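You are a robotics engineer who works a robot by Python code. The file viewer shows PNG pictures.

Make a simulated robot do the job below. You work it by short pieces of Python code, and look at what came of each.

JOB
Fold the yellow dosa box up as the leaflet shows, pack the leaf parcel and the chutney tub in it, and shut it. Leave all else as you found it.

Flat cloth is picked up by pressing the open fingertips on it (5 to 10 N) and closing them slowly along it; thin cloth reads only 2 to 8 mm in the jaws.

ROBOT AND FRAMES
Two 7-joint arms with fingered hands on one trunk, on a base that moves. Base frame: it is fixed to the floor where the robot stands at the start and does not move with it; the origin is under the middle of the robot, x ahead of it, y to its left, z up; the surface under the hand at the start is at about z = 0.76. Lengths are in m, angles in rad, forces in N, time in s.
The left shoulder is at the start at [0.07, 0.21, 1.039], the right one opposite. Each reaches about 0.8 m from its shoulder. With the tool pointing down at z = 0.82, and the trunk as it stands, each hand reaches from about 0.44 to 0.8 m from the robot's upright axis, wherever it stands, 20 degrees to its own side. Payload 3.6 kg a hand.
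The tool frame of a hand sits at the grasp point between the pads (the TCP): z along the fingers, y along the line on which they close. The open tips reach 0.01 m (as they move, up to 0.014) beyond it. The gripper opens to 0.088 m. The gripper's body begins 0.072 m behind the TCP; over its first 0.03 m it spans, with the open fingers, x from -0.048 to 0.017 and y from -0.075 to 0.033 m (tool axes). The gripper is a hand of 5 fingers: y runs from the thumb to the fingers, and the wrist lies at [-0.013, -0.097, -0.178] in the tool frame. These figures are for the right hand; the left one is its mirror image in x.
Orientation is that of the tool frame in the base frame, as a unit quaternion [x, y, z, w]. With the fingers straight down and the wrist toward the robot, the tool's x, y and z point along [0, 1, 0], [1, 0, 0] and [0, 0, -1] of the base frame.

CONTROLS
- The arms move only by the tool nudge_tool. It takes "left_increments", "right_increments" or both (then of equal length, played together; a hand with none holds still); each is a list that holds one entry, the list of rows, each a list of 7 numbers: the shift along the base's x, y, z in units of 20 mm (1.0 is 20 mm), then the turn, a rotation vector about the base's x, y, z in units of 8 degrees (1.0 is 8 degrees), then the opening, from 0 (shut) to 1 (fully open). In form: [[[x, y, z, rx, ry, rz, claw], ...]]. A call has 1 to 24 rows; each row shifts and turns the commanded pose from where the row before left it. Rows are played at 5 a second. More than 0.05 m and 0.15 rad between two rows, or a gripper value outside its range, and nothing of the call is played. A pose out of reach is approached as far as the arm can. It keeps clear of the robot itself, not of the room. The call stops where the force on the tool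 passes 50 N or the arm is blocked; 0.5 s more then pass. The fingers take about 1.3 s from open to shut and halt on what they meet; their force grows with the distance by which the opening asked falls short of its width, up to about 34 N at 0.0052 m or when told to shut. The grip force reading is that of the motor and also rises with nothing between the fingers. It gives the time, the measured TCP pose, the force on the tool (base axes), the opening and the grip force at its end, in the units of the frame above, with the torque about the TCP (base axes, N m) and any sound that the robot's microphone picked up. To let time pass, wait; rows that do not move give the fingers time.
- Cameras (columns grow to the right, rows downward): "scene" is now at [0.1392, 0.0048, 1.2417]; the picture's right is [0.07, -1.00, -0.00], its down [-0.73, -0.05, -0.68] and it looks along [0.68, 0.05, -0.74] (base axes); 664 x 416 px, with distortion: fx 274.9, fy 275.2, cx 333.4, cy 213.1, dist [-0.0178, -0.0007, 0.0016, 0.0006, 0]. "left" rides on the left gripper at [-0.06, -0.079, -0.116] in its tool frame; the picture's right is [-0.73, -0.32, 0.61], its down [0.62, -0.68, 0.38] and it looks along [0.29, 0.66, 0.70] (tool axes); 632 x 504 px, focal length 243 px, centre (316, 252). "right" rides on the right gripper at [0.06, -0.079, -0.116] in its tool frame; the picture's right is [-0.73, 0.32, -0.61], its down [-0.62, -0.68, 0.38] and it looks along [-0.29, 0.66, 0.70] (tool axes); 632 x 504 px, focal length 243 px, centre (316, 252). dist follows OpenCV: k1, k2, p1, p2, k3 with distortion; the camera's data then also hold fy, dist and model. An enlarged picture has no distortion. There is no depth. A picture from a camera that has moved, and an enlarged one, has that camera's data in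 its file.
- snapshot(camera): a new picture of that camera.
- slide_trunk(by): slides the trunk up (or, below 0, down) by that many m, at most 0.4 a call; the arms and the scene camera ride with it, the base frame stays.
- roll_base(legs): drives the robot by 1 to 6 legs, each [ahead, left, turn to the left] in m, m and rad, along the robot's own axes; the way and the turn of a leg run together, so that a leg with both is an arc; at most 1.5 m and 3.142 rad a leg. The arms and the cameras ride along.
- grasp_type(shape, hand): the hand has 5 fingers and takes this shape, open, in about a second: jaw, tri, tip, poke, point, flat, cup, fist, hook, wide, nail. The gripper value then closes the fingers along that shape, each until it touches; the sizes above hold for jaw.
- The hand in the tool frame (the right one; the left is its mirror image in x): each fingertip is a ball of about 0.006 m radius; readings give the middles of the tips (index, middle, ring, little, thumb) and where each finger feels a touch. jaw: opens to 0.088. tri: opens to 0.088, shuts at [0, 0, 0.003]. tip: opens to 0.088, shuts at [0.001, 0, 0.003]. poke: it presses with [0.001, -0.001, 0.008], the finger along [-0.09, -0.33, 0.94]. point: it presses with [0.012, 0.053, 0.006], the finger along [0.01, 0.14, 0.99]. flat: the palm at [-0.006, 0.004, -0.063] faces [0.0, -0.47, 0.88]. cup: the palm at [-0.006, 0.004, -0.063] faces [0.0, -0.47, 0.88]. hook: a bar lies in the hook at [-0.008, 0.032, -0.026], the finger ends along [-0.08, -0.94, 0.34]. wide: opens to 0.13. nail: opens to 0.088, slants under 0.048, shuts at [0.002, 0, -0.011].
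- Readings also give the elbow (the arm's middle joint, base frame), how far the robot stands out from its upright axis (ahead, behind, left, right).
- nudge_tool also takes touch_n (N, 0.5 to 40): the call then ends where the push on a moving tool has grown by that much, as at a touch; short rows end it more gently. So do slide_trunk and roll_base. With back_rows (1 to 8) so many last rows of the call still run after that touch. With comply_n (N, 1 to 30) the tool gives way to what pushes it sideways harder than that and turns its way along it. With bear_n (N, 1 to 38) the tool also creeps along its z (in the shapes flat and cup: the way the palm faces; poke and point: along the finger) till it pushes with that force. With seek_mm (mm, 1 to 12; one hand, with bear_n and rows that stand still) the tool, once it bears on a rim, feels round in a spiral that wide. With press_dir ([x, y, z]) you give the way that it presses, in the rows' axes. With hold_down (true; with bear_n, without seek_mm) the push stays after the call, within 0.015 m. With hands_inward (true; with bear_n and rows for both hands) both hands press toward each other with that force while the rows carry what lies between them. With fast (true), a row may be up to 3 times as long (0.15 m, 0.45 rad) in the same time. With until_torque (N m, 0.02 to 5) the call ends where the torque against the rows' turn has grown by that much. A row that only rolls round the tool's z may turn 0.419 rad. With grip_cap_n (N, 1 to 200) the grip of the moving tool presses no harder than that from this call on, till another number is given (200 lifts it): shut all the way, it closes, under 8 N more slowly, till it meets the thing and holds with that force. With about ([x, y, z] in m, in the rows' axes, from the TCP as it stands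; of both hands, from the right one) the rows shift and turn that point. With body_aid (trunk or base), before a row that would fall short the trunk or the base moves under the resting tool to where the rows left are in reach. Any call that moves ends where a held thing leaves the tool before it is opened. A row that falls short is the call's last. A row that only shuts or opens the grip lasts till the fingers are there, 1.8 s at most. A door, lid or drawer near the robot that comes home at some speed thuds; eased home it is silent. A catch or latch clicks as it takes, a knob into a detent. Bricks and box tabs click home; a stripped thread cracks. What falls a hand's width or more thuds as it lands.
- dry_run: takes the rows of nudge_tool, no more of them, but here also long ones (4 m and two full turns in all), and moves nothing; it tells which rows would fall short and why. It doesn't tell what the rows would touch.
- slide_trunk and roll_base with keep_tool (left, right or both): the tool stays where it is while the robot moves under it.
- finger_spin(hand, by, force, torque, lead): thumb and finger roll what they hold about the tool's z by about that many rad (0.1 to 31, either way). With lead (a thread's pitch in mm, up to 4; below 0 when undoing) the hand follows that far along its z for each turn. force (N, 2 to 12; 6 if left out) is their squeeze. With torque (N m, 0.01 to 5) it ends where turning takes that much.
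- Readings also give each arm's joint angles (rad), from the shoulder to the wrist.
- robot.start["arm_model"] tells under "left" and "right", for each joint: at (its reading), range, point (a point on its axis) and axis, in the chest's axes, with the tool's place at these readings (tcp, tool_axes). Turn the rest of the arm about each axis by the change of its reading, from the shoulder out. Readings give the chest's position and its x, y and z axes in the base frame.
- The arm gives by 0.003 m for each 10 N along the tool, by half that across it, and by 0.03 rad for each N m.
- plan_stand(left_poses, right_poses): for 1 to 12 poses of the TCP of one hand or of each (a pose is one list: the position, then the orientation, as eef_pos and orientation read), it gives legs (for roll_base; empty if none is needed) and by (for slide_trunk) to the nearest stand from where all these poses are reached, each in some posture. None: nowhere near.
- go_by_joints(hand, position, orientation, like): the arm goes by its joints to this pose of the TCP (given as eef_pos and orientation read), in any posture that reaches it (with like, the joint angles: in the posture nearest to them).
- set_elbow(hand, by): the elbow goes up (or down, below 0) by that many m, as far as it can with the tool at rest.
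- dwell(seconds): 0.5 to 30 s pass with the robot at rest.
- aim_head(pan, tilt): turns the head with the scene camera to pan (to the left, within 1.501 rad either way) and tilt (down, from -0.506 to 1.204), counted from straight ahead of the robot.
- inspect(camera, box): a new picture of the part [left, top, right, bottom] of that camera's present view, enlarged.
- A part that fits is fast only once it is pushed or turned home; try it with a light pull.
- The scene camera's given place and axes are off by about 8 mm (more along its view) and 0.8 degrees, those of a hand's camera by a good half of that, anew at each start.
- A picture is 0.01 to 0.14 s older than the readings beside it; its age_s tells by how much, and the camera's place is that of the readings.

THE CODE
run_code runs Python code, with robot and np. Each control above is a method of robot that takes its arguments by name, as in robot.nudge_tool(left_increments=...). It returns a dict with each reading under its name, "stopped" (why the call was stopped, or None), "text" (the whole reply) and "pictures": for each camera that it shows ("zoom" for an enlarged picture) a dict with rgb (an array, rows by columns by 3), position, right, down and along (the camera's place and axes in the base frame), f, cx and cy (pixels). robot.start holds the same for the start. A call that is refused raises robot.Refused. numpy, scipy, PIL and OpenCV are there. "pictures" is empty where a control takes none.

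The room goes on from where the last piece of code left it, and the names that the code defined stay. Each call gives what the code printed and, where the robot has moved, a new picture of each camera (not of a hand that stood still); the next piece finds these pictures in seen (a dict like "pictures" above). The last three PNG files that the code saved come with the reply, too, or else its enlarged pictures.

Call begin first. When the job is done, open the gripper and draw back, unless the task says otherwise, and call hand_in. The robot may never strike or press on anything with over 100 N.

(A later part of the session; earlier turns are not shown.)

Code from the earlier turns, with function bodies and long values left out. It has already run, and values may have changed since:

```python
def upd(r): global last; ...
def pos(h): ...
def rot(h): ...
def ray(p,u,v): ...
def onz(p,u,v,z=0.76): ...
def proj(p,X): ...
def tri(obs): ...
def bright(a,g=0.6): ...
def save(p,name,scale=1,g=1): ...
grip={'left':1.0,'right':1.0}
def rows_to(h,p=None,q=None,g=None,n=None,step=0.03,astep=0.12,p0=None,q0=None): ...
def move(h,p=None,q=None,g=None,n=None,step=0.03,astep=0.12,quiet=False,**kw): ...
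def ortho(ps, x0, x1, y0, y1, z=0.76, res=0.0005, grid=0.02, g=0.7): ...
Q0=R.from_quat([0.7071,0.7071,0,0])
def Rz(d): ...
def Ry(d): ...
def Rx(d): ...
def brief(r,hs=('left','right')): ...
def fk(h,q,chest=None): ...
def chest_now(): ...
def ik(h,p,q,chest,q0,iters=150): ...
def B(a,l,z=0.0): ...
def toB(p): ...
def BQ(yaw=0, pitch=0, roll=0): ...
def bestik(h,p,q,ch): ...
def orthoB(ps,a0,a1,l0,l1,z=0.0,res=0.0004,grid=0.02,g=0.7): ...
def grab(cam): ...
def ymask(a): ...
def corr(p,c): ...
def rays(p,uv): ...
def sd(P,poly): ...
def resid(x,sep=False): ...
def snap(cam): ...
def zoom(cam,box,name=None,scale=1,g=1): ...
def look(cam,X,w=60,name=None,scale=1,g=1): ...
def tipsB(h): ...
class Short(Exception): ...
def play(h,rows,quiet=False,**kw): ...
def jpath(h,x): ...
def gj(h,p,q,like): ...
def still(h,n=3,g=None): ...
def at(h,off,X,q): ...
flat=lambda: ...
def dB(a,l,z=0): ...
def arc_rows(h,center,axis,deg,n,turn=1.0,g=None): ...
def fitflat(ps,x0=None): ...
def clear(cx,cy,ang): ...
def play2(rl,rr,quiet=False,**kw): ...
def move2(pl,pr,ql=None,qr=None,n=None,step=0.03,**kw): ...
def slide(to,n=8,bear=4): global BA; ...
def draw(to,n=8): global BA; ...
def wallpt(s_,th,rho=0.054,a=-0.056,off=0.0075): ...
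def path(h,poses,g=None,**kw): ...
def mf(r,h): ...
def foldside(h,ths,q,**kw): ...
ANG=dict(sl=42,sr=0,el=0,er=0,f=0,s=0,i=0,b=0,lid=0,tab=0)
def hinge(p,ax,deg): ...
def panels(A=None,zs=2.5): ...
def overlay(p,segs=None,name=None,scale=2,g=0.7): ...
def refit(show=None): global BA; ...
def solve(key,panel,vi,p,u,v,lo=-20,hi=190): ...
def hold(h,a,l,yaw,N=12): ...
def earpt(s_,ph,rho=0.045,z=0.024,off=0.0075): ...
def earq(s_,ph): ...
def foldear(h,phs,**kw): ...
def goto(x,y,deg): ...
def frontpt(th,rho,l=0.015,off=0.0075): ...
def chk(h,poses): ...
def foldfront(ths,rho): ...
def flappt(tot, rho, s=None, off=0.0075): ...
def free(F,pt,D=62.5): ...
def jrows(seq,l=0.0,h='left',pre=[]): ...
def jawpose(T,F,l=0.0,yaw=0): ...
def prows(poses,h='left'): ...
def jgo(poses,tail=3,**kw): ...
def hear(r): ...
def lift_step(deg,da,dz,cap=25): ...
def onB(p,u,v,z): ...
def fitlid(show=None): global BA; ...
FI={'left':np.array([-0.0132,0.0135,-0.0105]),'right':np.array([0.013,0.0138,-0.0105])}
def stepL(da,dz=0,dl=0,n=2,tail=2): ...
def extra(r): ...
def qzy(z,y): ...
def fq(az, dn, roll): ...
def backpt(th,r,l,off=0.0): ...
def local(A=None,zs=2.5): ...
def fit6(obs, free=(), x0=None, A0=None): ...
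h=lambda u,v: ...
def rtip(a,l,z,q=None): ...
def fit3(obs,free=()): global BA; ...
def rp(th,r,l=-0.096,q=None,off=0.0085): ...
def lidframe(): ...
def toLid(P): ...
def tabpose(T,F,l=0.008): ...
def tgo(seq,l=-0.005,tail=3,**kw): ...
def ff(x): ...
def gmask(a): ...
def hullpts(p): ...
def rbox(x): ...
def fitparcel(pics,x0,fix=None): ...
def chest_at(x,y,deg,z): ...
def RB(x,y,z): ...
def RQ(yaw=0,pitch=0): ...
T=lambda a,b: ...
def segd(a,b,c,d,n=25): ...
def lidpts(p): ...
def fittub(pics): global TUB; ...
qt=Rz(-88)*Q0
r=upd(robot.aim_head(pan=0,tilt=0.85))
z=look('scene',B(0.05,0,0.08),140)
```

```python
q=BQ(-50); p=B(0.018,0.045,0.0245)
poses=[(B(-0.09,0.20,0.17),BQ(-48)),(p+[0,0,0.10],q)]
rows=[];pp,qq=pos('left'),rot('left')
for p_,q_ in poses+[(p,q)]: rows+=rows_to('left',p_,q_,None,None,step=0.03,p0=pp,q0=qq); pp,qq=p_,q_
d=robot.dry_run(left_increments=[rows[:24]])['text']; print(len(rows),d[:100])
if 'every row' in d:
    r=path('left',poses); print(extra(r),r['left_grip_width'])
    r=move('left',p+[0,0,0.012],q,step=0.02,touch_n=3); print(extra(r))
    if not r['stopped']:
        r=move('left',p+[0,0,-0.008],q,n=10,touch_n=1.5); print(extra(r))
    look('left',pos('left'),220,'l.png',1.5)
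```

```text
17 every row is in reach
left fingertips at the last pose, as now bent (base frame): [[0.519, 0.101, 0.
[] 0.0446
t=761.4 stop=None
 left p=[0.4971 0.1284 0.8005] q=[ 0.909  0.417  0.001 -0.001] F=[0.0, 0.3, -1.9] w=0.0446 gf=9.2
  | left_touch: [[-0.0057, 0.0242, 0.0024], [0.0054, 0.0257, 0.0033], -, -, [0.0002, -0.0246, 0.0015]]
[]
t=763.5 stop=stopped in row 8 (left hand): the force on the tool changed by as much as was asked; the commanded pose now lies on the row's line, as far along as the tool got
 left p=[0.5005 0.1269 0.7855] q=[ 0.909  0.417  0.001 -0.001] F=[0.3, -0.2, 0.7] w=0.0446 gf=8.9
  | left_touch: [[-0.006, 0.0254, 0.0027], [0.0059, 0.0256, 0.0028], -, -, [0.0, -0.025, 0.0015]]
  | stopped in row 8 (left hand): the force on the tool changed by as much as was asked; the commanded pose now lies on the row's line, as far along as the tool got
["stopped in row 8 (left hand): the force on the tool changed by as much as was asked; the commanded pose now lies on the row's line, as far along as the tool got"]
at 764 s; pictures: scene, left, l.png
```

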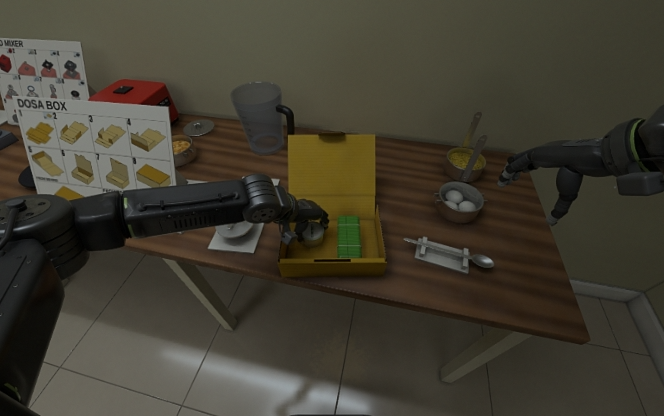

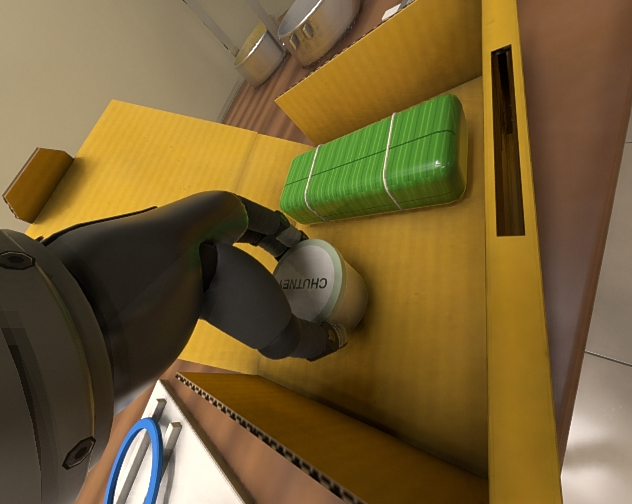

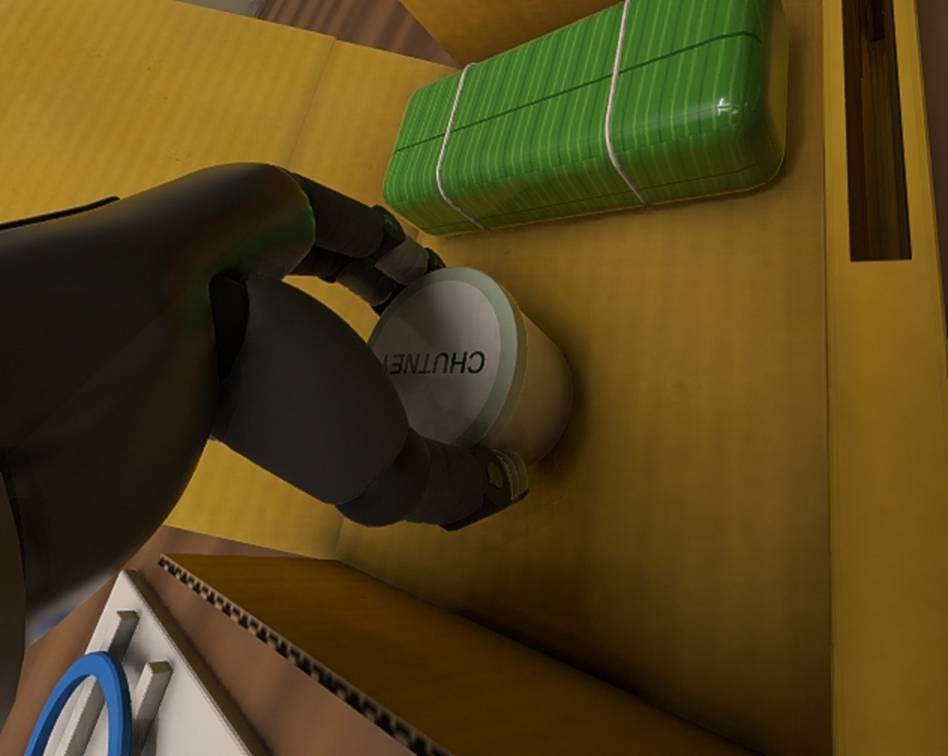

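```python
r=play('left',still('left',4,0.82)); grip['left']=0.82
r=move('left',pos('left')+[0,0,0.10],step=0.02,quiet=True); print(extra(r))
r=move('left',B(-0.085,0.095,0.125),BQ(-30),quiet=True)
z=look('scene',B(0.05,0,0.06),110,'f.png',2,0.7)
def lidpt(b,Th,u,n):
    b=np.radians(b); t=np.radians(Th)
    return np.array([81.5,1.3])+64.4*np.array([np.cos(b),np.sin(b)])+(158.7+u)*np.array([np.cos(t),np.sin(t)])+n*np.array([-np.sin(t),np.cos(t)])
GR=0.65; IDX=np.array([0.005,0.006+0.044*GR,0.0025])
def bof(Th): return min(90,48+(Th-42)*42/75)
def cpose(Th,u=-20,n=-7.5,yaw=20,pitch=10,l=0.008,b=None):
    F=lidpt(bof(Th) if b is None else b,Th,u,n); q=BQ(yaw,pitch); return at('right',IDX,B(F[0]/1000,l,F[1]/1000),q),q
chk('right',[cpose(42,15,-12,10,18),cpose(42,-8,-10,10,18),cpose(60,-14,-7.5,12,14)]+[cpose(t,-20,-7.5,y,p_) for t,y,p_ in ((80,15,10),(110,20,8),(135,25,5),(160,30,5),(180,30,5))])
```

```text
t=765.5 stop=None
 left p=[0.5016 0.1265 0.7861] q=[ 0.909  0.417  0.001 -0.001] F=[-0.2, -0.2, 0.2] w=0.0724 gf=0.1
  | left_mean force: [0.19, 0.02, -0.11]
  | right_mean force: [0.04, -0.12, -0.12]
[]
   [ 0.229 -0.003  0.148] [ 1.46  0.16 -1.56  0.94  0.75 -0.78  0.95] 0.0000 0.56 [ 0.39 -0.17  1.07]
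   [ 0.211 -0.003  0.134] [ 1.39  0.22 -1.51  1.08  0.64 -0.84  1.01] 0.0000 0.57 [ 0.39 -0.18  1.06]
   [ 0.162 -0.004  0.172] [ 1.47  0.34 -1.5   1.36  0.75 -1.02  1.02] 0.0000 0.40 [ 0.39 -0.22  1.08]
   [ 0.104 -0.006  0.193] [ 1.59  0.44 -1.58  1.61  0.88 -1.11  1.09] 0.0000 0.31 [ 0.39 -0.25  1.11]
   [ 0.015 -0.009  0.196] [ 1.71  0.56 -1.7   1.97  0.92 -1.15  1.25] 0.0000 0.27 [ 0.38 -0.29  1.14]
   [-0.041 -0.011  0.169] [ 1.73  0.61 -1.78  2.15  0.9  -1.13  1.32] 0.0000 0.29 [ 0.37 -0.3   1.15]
   [-0.074 -0.014  0.12 ] [ 1.6   0.65 -1.81  2.25  0.72 -1.11  1.33] 0.0000 0.27 [ 0.37 -0.31  1.11]
   [-0.085 -0.014  0.073] [ 1.42  0.65 -1.81  2.24  0.55 -1.13  1.34] 0.0000 0.28 [ 0.36 -0.31  1.06]
at 769 s; pictures: scene, left, f.png
```

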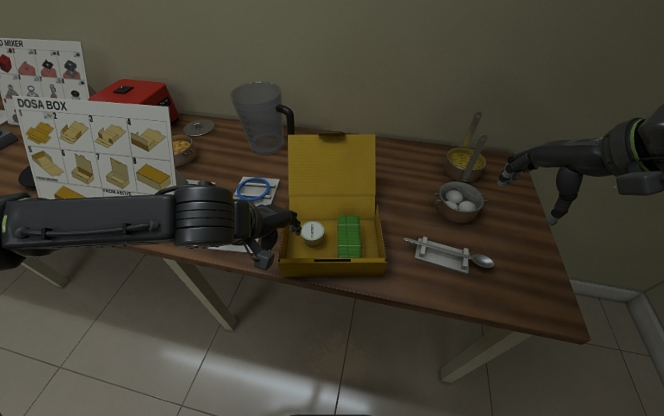

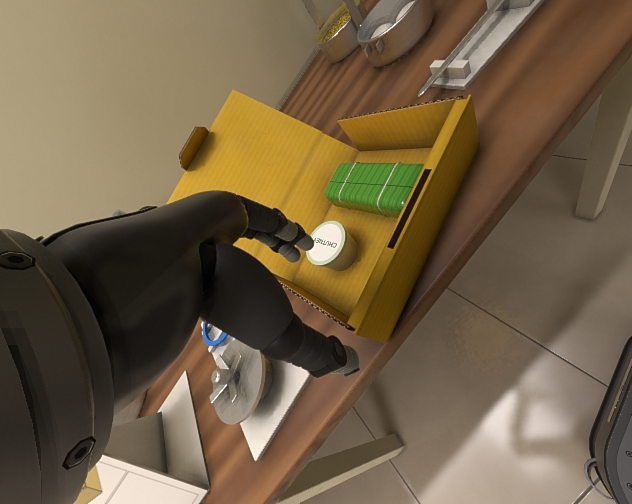

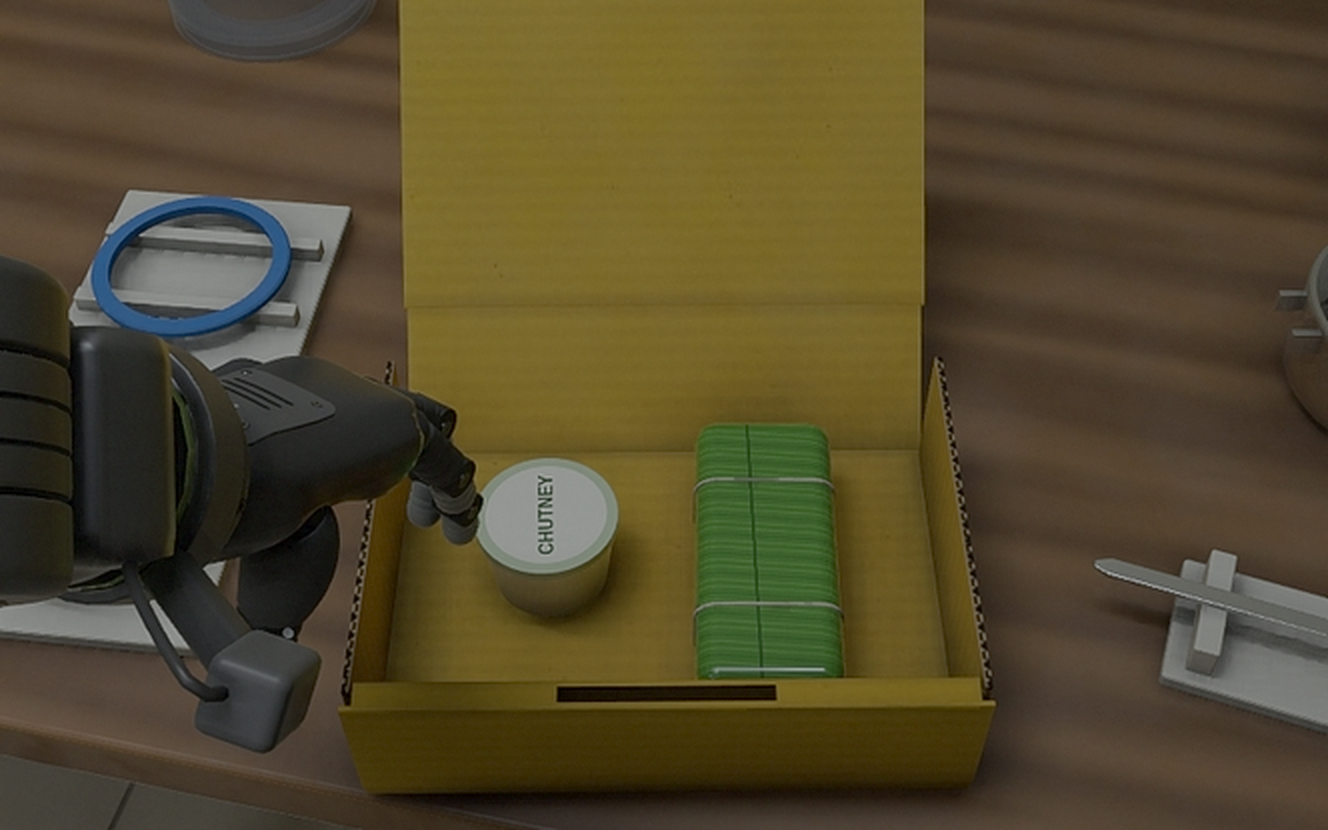

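```python
r=upd(robot.grasp_type(shape='fist',hand='left')); grip['left']=1
q=BQ(-30); p=at('left',FI['left'],B(-0.0745,0.085,0.064),q)
r=move('left',p+[0,0,0.012],q,step=0.02,quiet=True)
r=move('left',p+[0,0,-0.008],q,n=8,touch_n=2.5,quiet=True)
r=play('left',still('left',5),bear_n=8,hold_down=True,press_dir=[0,0,-1]); print(tipsB('left')[4])
p0,q0=cpose(42,22,35,10,18)
rows=rows_to('right',p0+[-0.03,-0.03,0.03],q0,GR); d=robot.dry_run(right_increments=[rows])['text']; print(d[:100])
if 'every row' in d:
    r=play('right',rows,quiet=True); r=move('right',p0,q0,GR); print(r['right_fingertips'],r['right_joint angles'])
    zr=snap('right'); overlay(zr,None,'r.png',2)
```

```text
t=774.8 stop=None
 left p=[0.3988 0.1679 0.8144] q=[0.824 0.567 0.    0.003] F=[-0.9, 2.5, 7.9] w=0.0000 gf=0.0
  | left_mean force: [-0.87, 0.66, 5.26]
  | left_still pressing with: 8
  | left_touch: [-, -, -, -, [-0.0144, 0.015, -0.0105]]
  | right_mean force: [-0.06, 0.16, 0.33]
[-71.8435  81.1107  70.9308]
every row is in reach
right fingertips at the last pose, as now bent (base frame): [[0.7, 0.099, 0.9
t=779.1 stop=None
 right p=[0.6918 0.1066 0.9528] q=[0.573 0.805 0.126 0.092] F=[-0.8, 0.1, 0.1] w=0.0570 gf=0.1
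  | left_still pressing with: 8
  | left_touch: [-, -, -, -, [-0.0152, 0.0127, -0.0103]]
[[0.0042, 0.0332, 0.0034], [-0.0088, 0.0351, 0.0026], [-0.0231, 0.0351, 0.0], [-0.0365, 0.0357, -0.0102], [-0.0001, -0.0351, 0.0031]] [1.56, 0.269, -1.606, 1.196, 0.777, -0.901, 1.054]
at 779 s; pictures: scene, right, left, r.png
```

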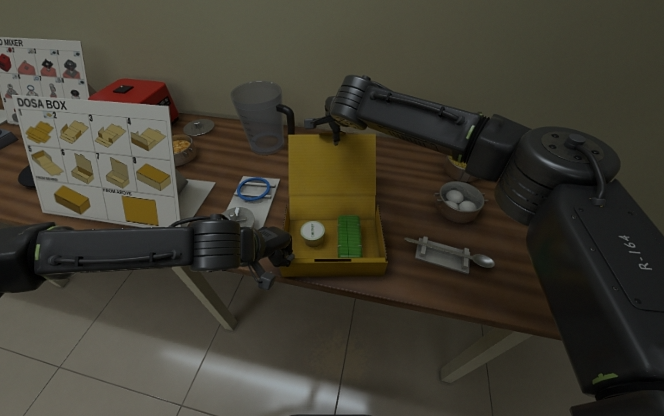

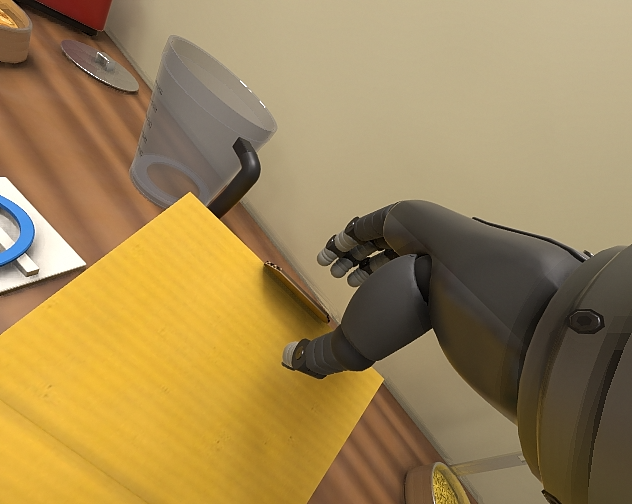

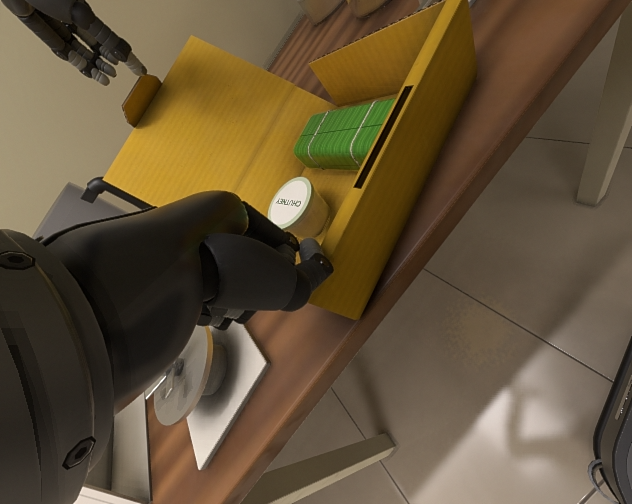

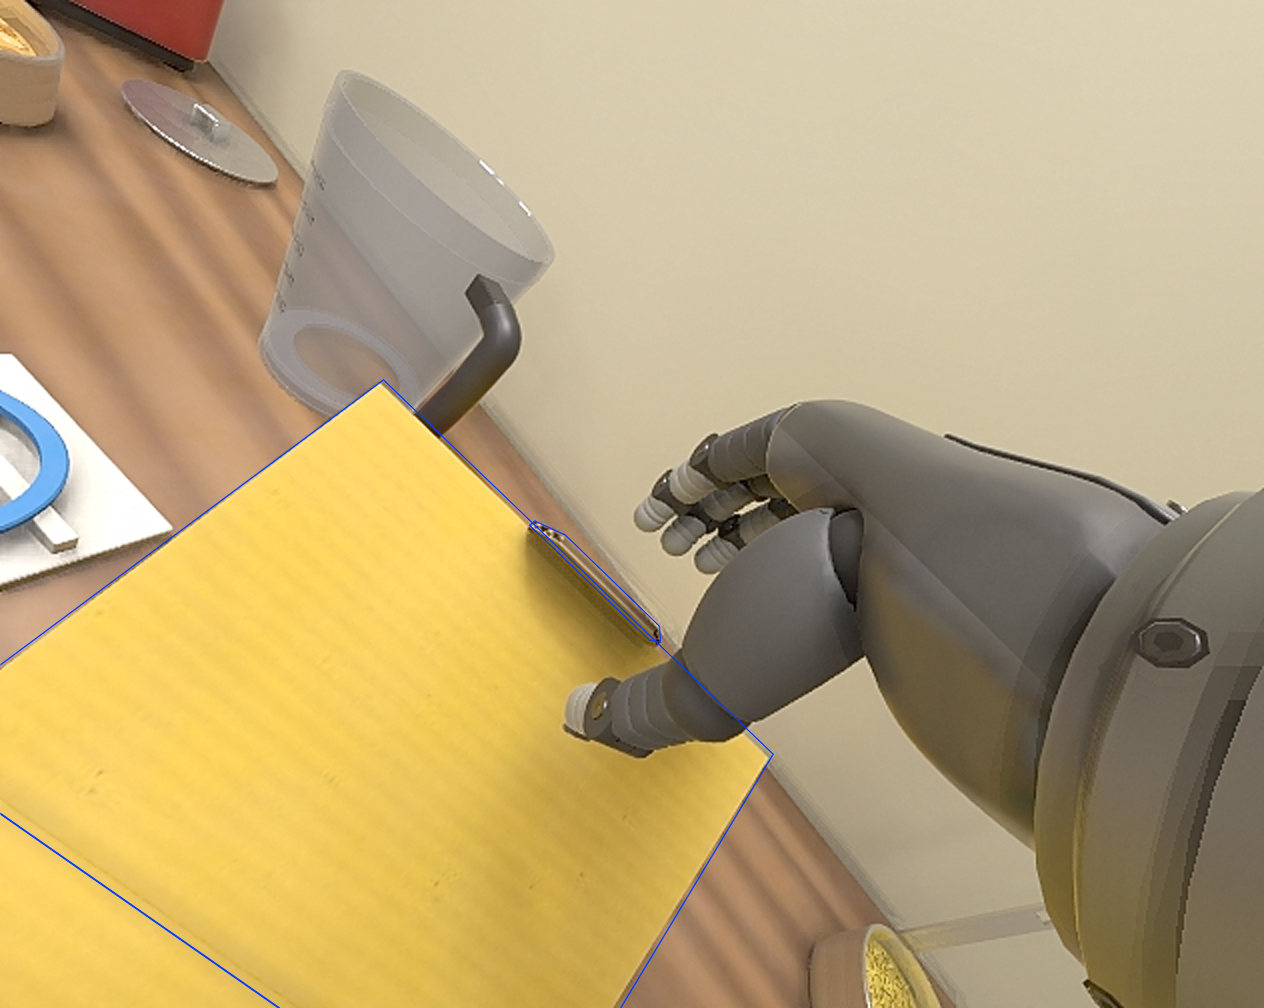

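```python
def cgo(poses,tail=2,**kw):
    r=path('right',poses,tail=tail,**kw)
    print(r['stopped'],'F',mf(r,'right'),'idx',tipsB('right')[0].round(1),[None if t is None else (np.array(t)*1000).round(0).tolist() for t in (r.get('right_touch') or [])],'Fl',mf(r,'left'),extra(r)); return r
r=cgo([cpose(42,20,-12,10,14),cpose(42,2,-13,10,10),cpose(42,-8,-11,10,8)])
r=cgo([cpose(48,-10,-8.5,10,8),cpose(55,-13,-8,10,8),cpose(62,-16,-8,11,8),cpose(70,-19,-8,12,8),cpose(80,-20,-8,14,8),cpose(90,-20,-8,15,8)])
ANG['b']=bof(90); ANG['lid']=90-ANG['b']
z=look('scene',B(0.05,0,0.1),140); overlay(z,None,'f.png',2)
zr=snap('right'); overlay(zr,None,'r.png',2)
```

```text
None F [-0.03 -0.01 -0.13] idx [243.8   9.  142. ] [] Fl [ 0.62 -0.64  8.1 ] []
None F [0.4  0.08 0.12] idx [108.   10.8 201.2] [[8.0, 33.0, -16.0], None, None, None, None] Fl [0.2  0.1  7.35] []
at 785 s; pictures: scene, right, f.png, r.png
```

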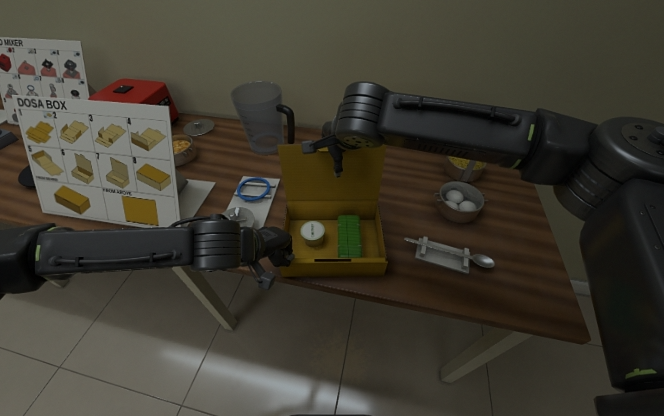

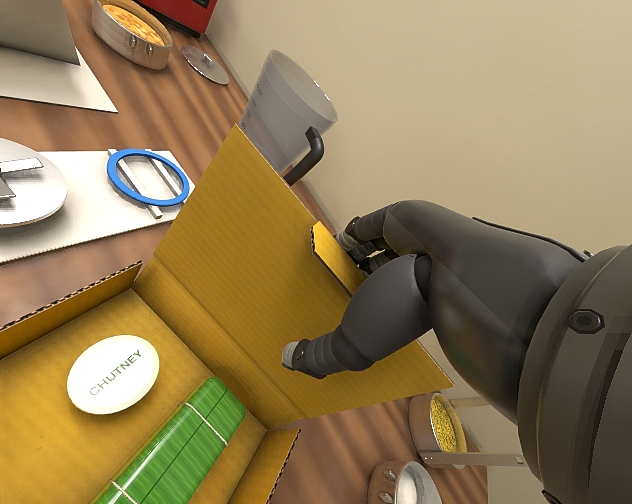

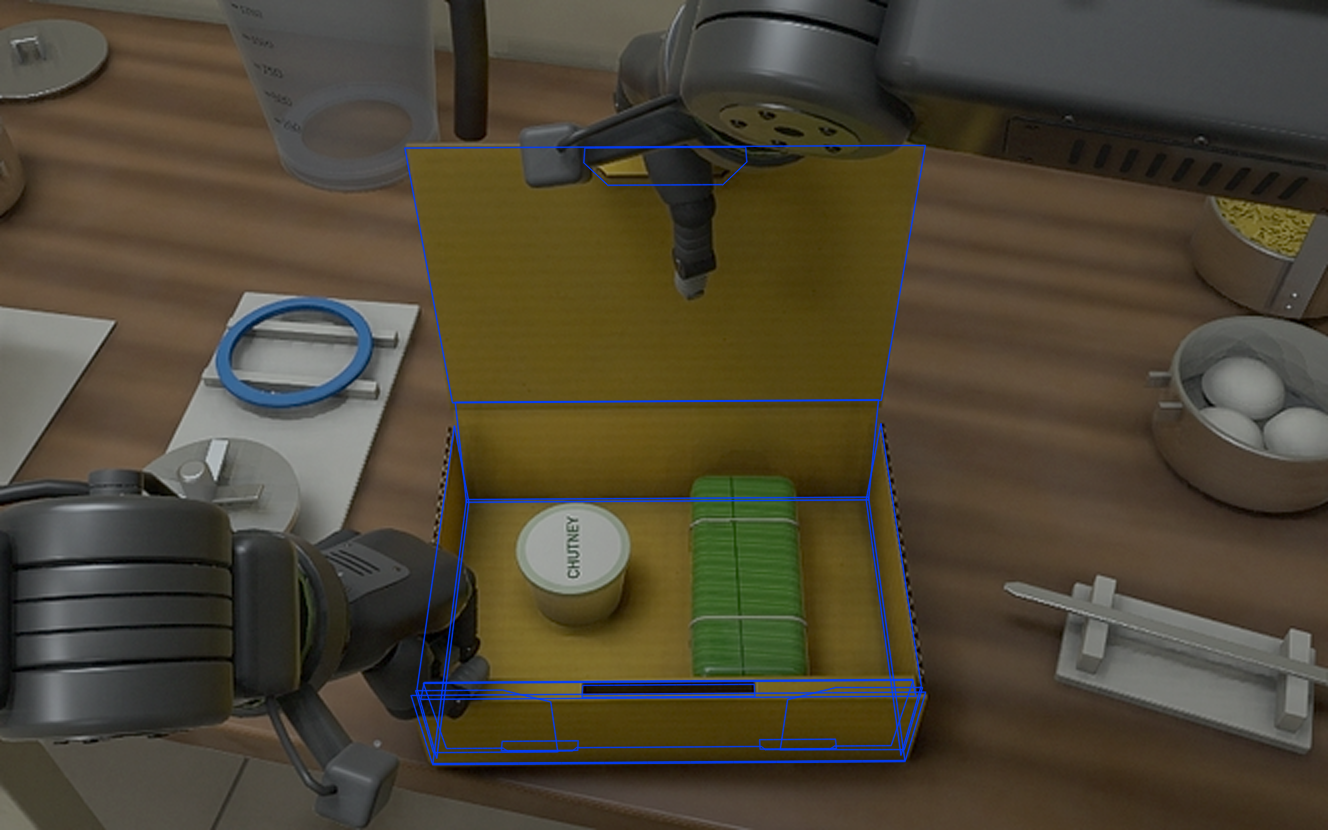

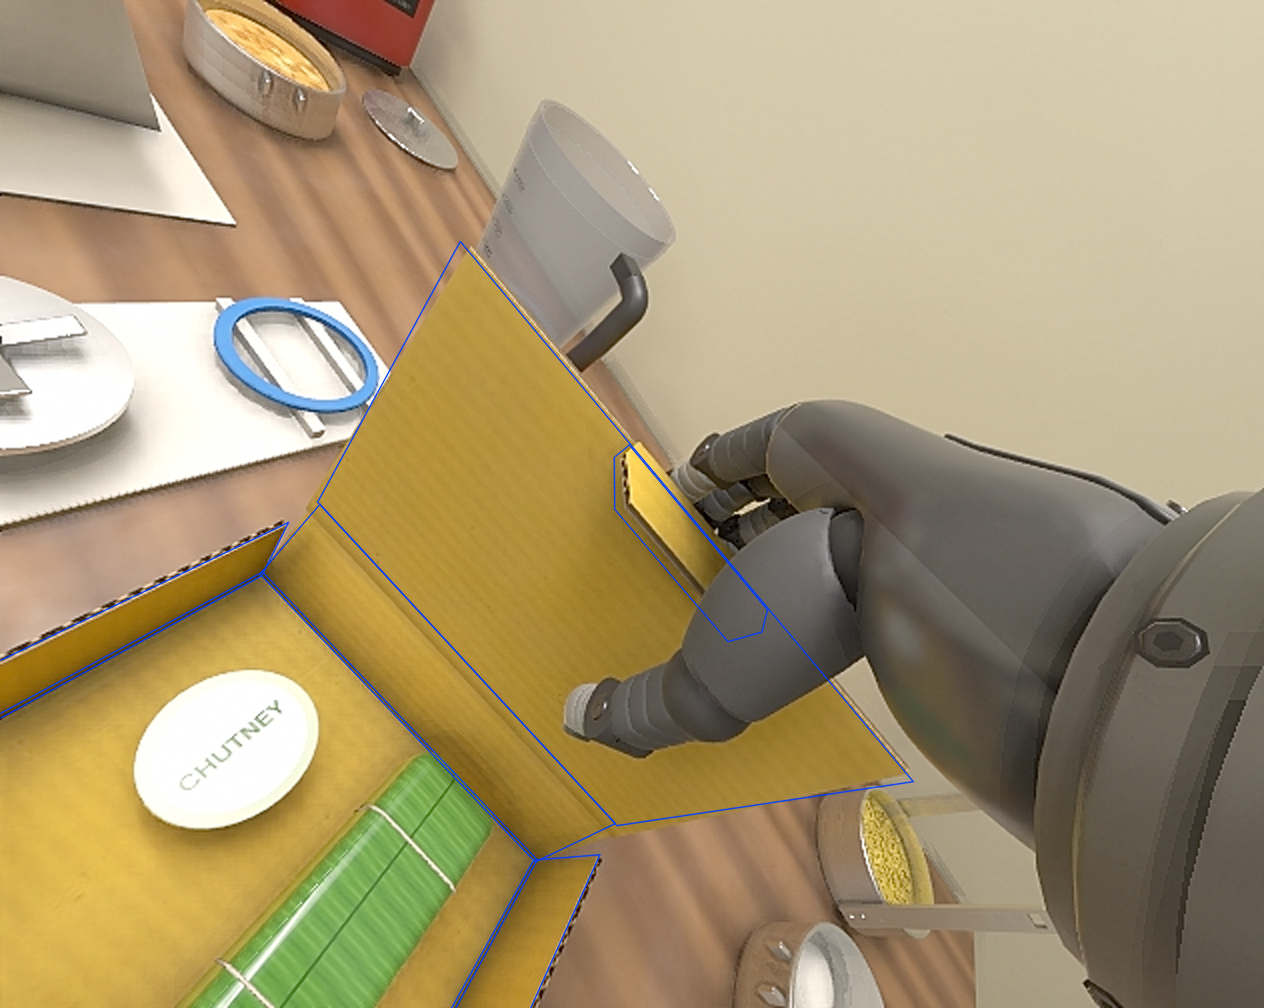

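```python
r=cgo([cpose(100,-20,-8,17,8),cpose(110,-21,-8,20,8),cpose(120,-22,-8,22,7),cpose(130,-22,-8,24,6)])
ANG['b']=90; ANG['lid']=40
zl=snap('left'); overlay(zl,None,'l.png',2)
zr=snap('right'); overlay(zr,None,'r.png',2)
```

```text
None F [1.48 0.47 0.93] idx [  0.6   5.3 172.6] [[8.0, 31.0, 6.0], None, None, None, None] Fl [0.22 0.08 7.65] []
at 787 s; pictures: scene, right, l.png, r.png
```

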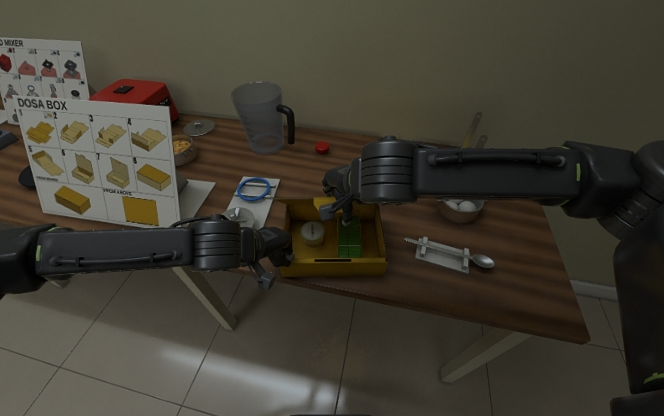

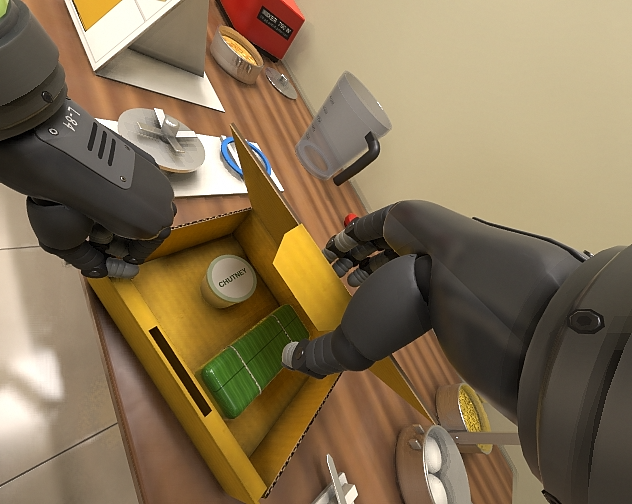

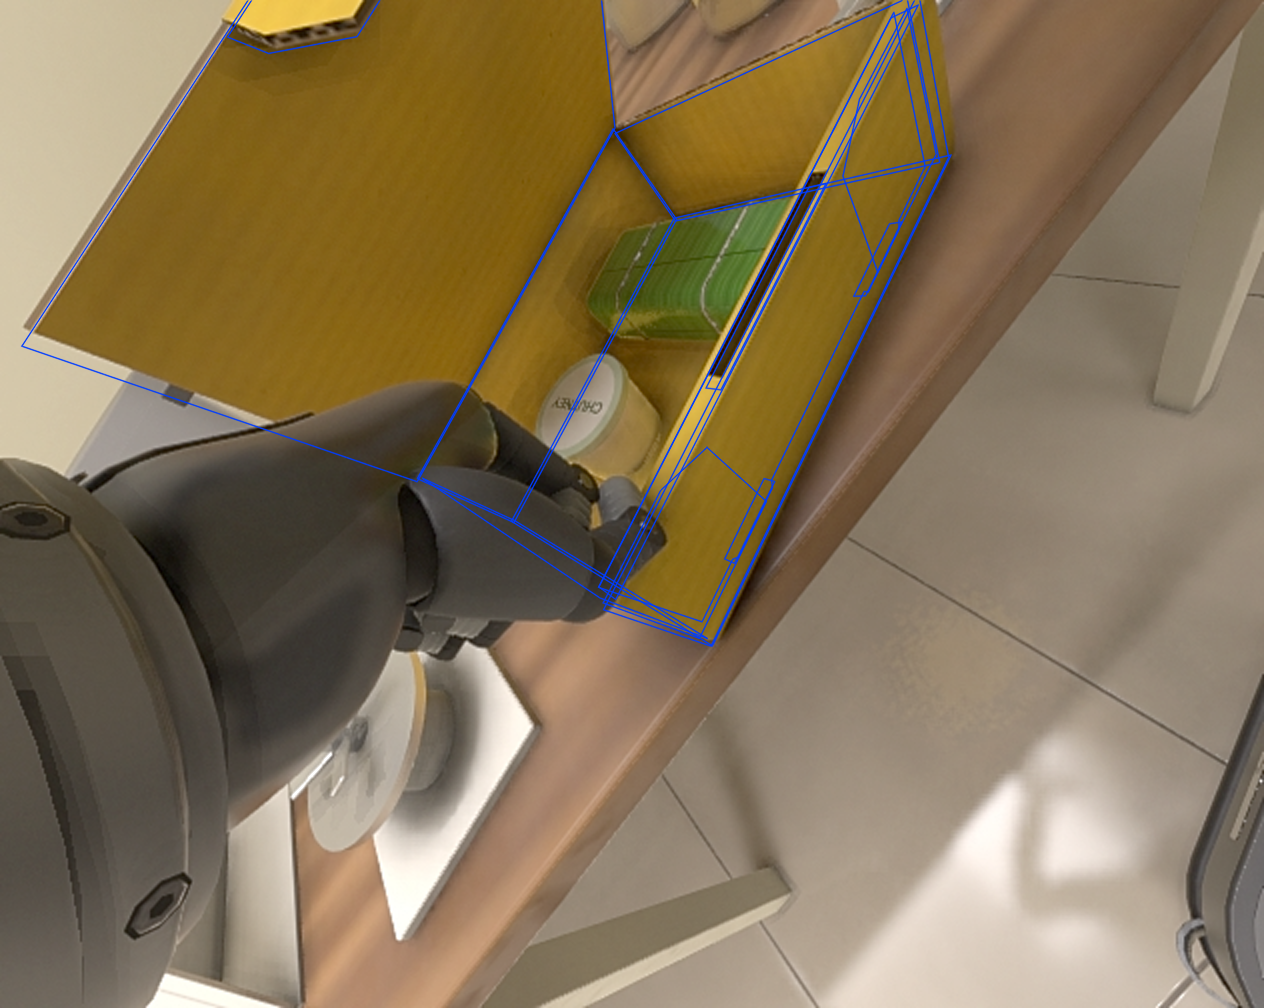

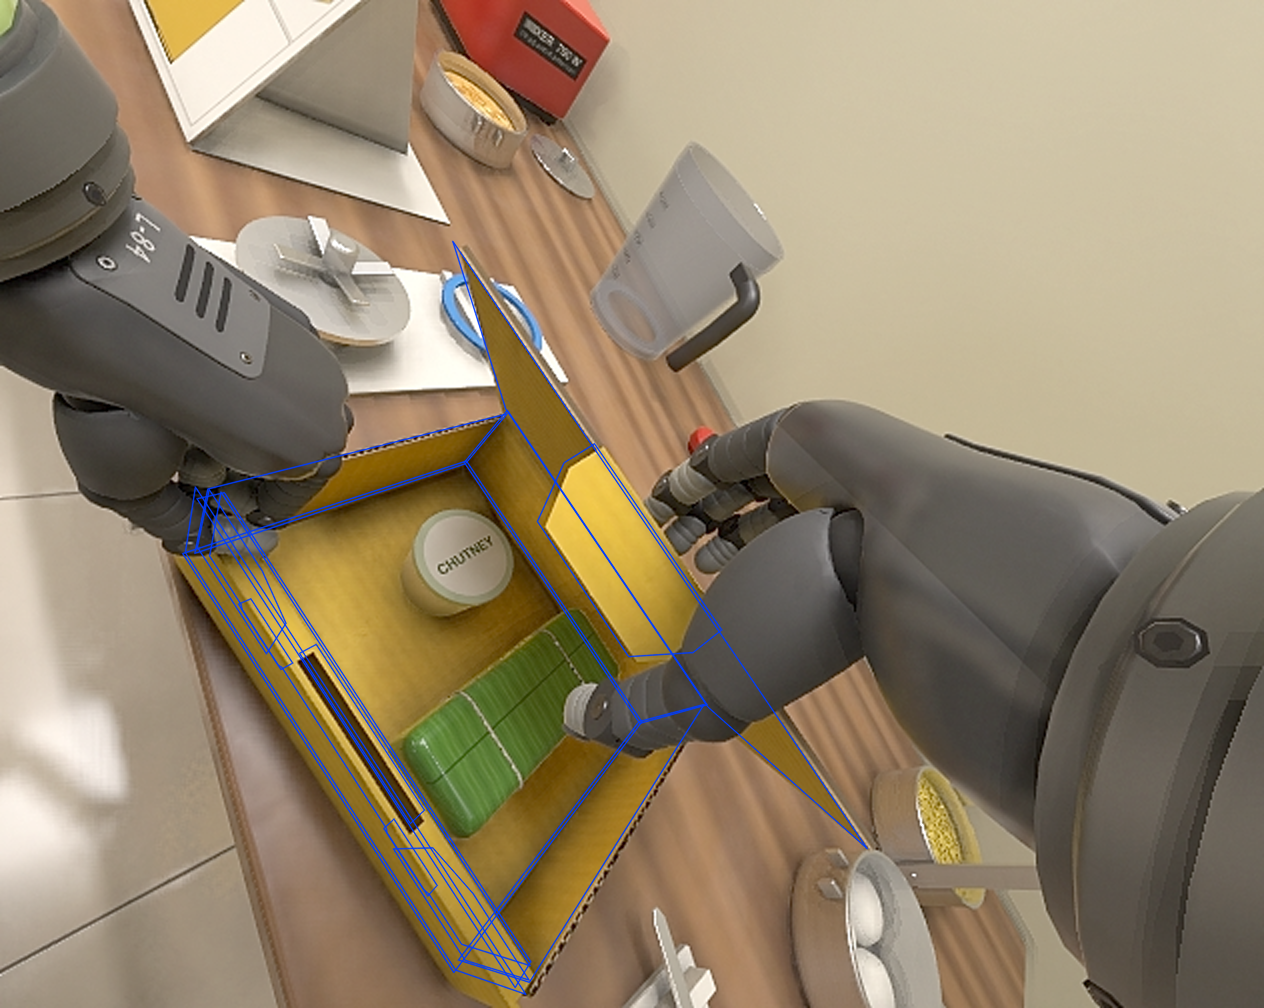

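```python
r=move('left',pos('left')+[0,0,0.015],step=0.006,quiet=True)
r=move('left',B(-0.09,0.17,0.085),BQ(-45),quiet=True)
r=move('left',B(-0.04,0.18,0.06),BQ(-58),quiet=True); print(r['left_force'])
r=cgo([cpose(140,-22,-8,26,5),cpose(150,-22,-8,28,5),cpose(160,-22,-8,30,5)])
ANG['b']=90; ANG['lid']=70
def views(w=90):
    zl=look('left',B(-0.076,0,0.08),w); zr=look('right',B(-0.076,0,0.075),w*1.5)
    P=panels(None,1.3); segs=[P['tab'],P['slot'],P['lid']]
    overlay(zl,segs,'l.png',2); overlay(zr,segs,'r.png',2); return zl,zr
zl,zr=views()
```

```text
[0.6, 0.5, -0.1]
None F [0.81 0.29 0.63] idx [-46.5   7.7 119.1] [[7.0, 34.0, 9.0], None, None, None, None] Fl [0.07 0.13 0.11] []
at 793 s; pictures: scene, right, left, l.png, r.png
```

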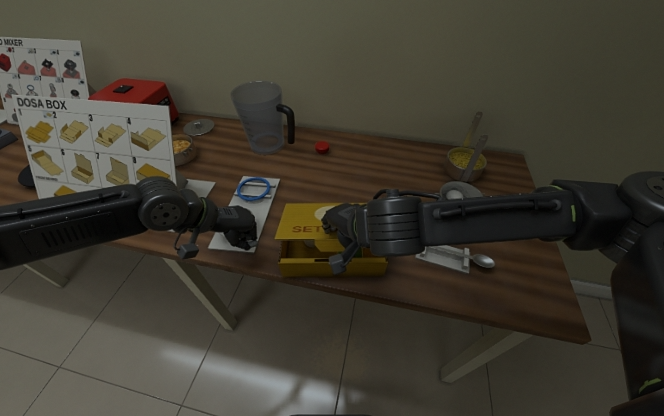

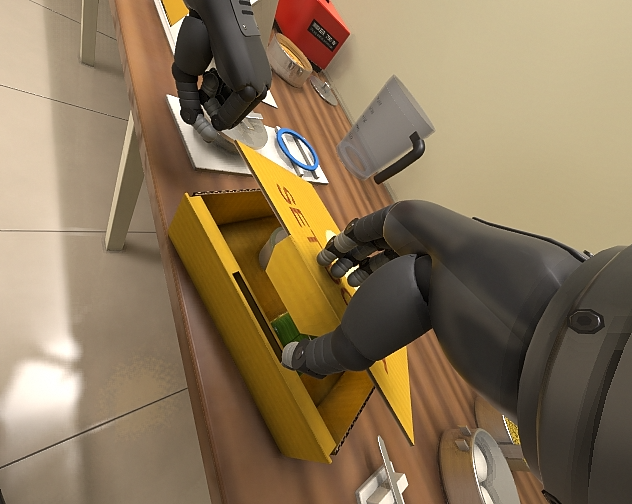

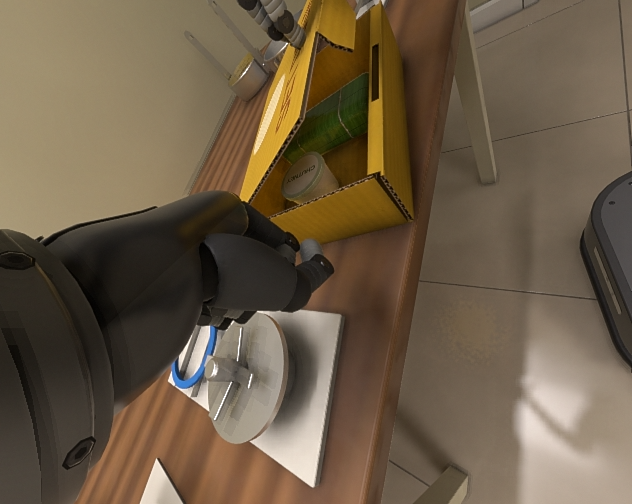

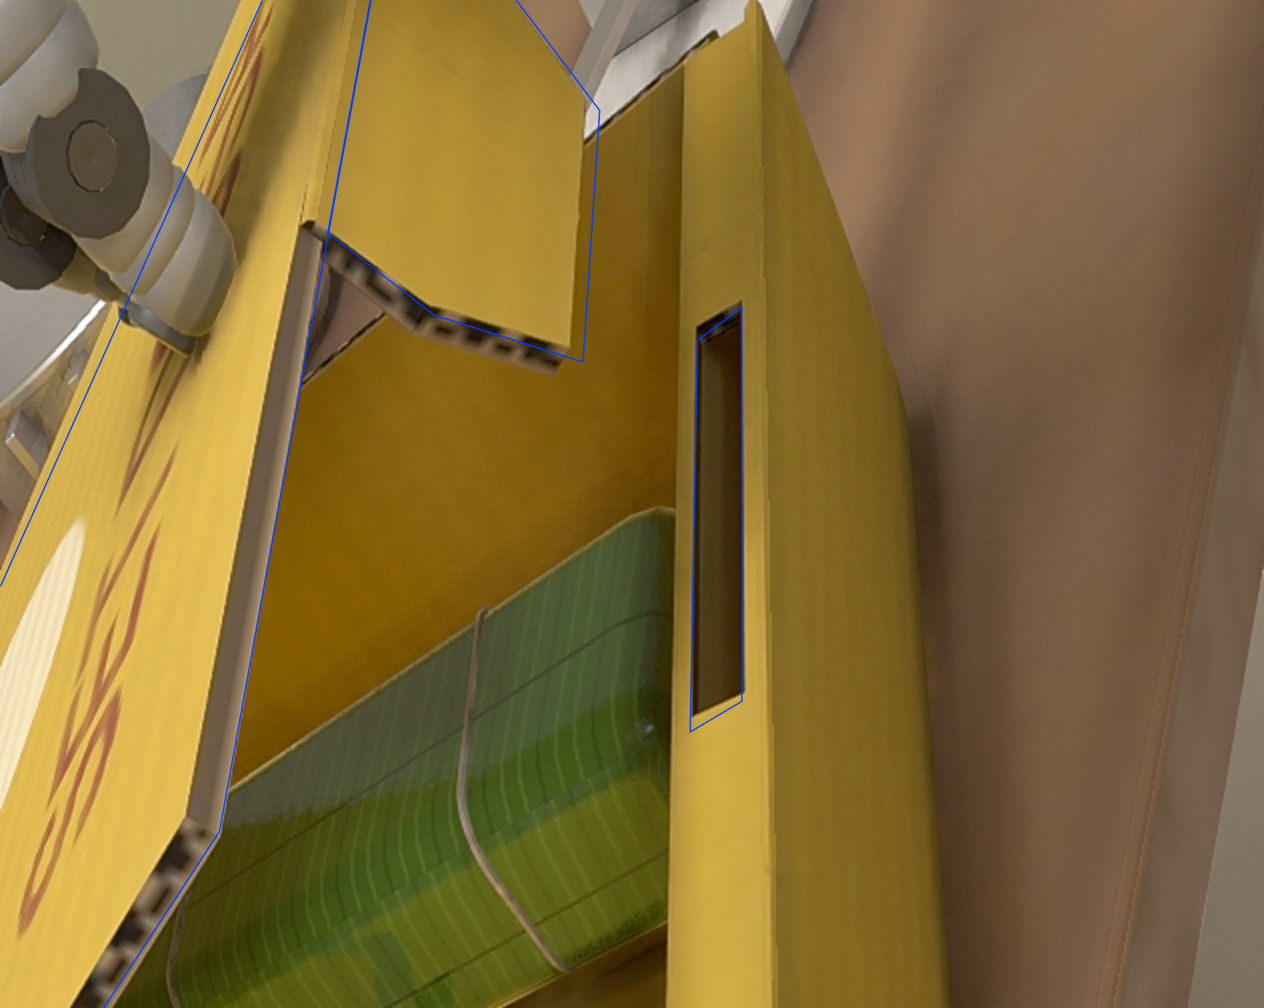

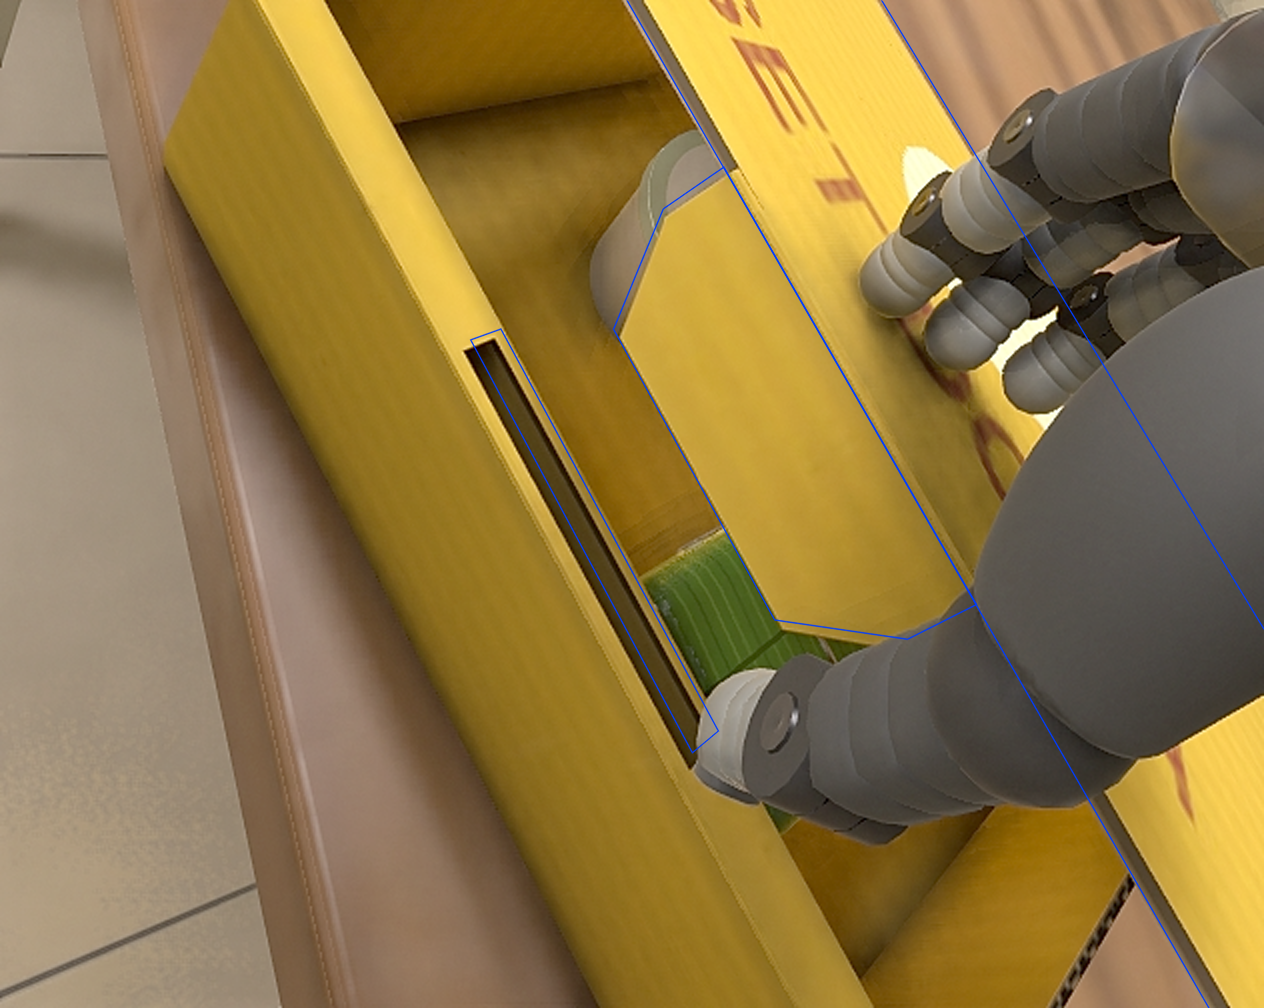

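```python
def onl(p,u,v,l):
    o,d=ray(p,*h(u,v)); nrm=dB(0,1,0); t=((B(0,l/1000,0)-o)@nrm)/(d@nrm); return (toB(o+t*d)*1000).round(1)
print('slot L outer/inner',onl(zl,742,692,37.7),onl(zl,693,716,37.7))
print('slot R outer/inner',onl(zl,742,302,-37.7),onl(zl,698,326,-37.7))
print('tab tip outer/inner',onl(zl,569,348,24.2),onl(zl,553,374,24.2))
print('tab root outer',onl(zl,324,232,34.9),'lid corner',onl(zl,204,826,112.7))
for nm,a,b in (('tip',(569,348),(619,336)),('slot outer',(742,692),(463,351)),('slot inner',(693,716),(495,339)),('root',(306,222),(738,170))):
    X,e=tri([(zl,*h(*a)),(zr,*h(*b))]); print(nm,(toB(X)*1000).round(1),np.round(e[0]*1000,1))
```

```text
slot L outer/inner [-80.4  37.7  63.4] [-75.   37.7  63.9]
slot R outer/inner [-80.3 -37.7  63.1] [-74.7 -37.7  63.9]
tab tip outer/inner [-77.6  24.2  95.8] [-75.2  24.2  94.8]
tab root outer [-67.3  34.9 120.2] lid corner [-67.  112.7 120.8]
tip [-77.6  22.7  94.8] 0.6
slot outer [-80.9  36.5  62.2] 0.9
slot inner [-75.2  36.4  62.8] 0.7
root [-66.2  33.5 121.1] 0.2
at 793 s; pictures: none, as the robot has not moved
```

```python
r=cgo([cpose(164,-23,-8,30,5),cpose(167,-24,-8,30,5),cpose(169.5,-25,-8,30,5)],tail=3)
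ANG['lid']=79.5
zl,zr=views(55)
```

```text
None F [-0.2  -0.09  1.49] idx [-48.1   7.6  97.5] [[8.0, 36.0, 9.0], [-5.0, 35.0, 10.0], None, None, None] Fl [-0.42  0.46  0.2 ] []
at 794 s; pictures: scene, right, l.png, r.png
```

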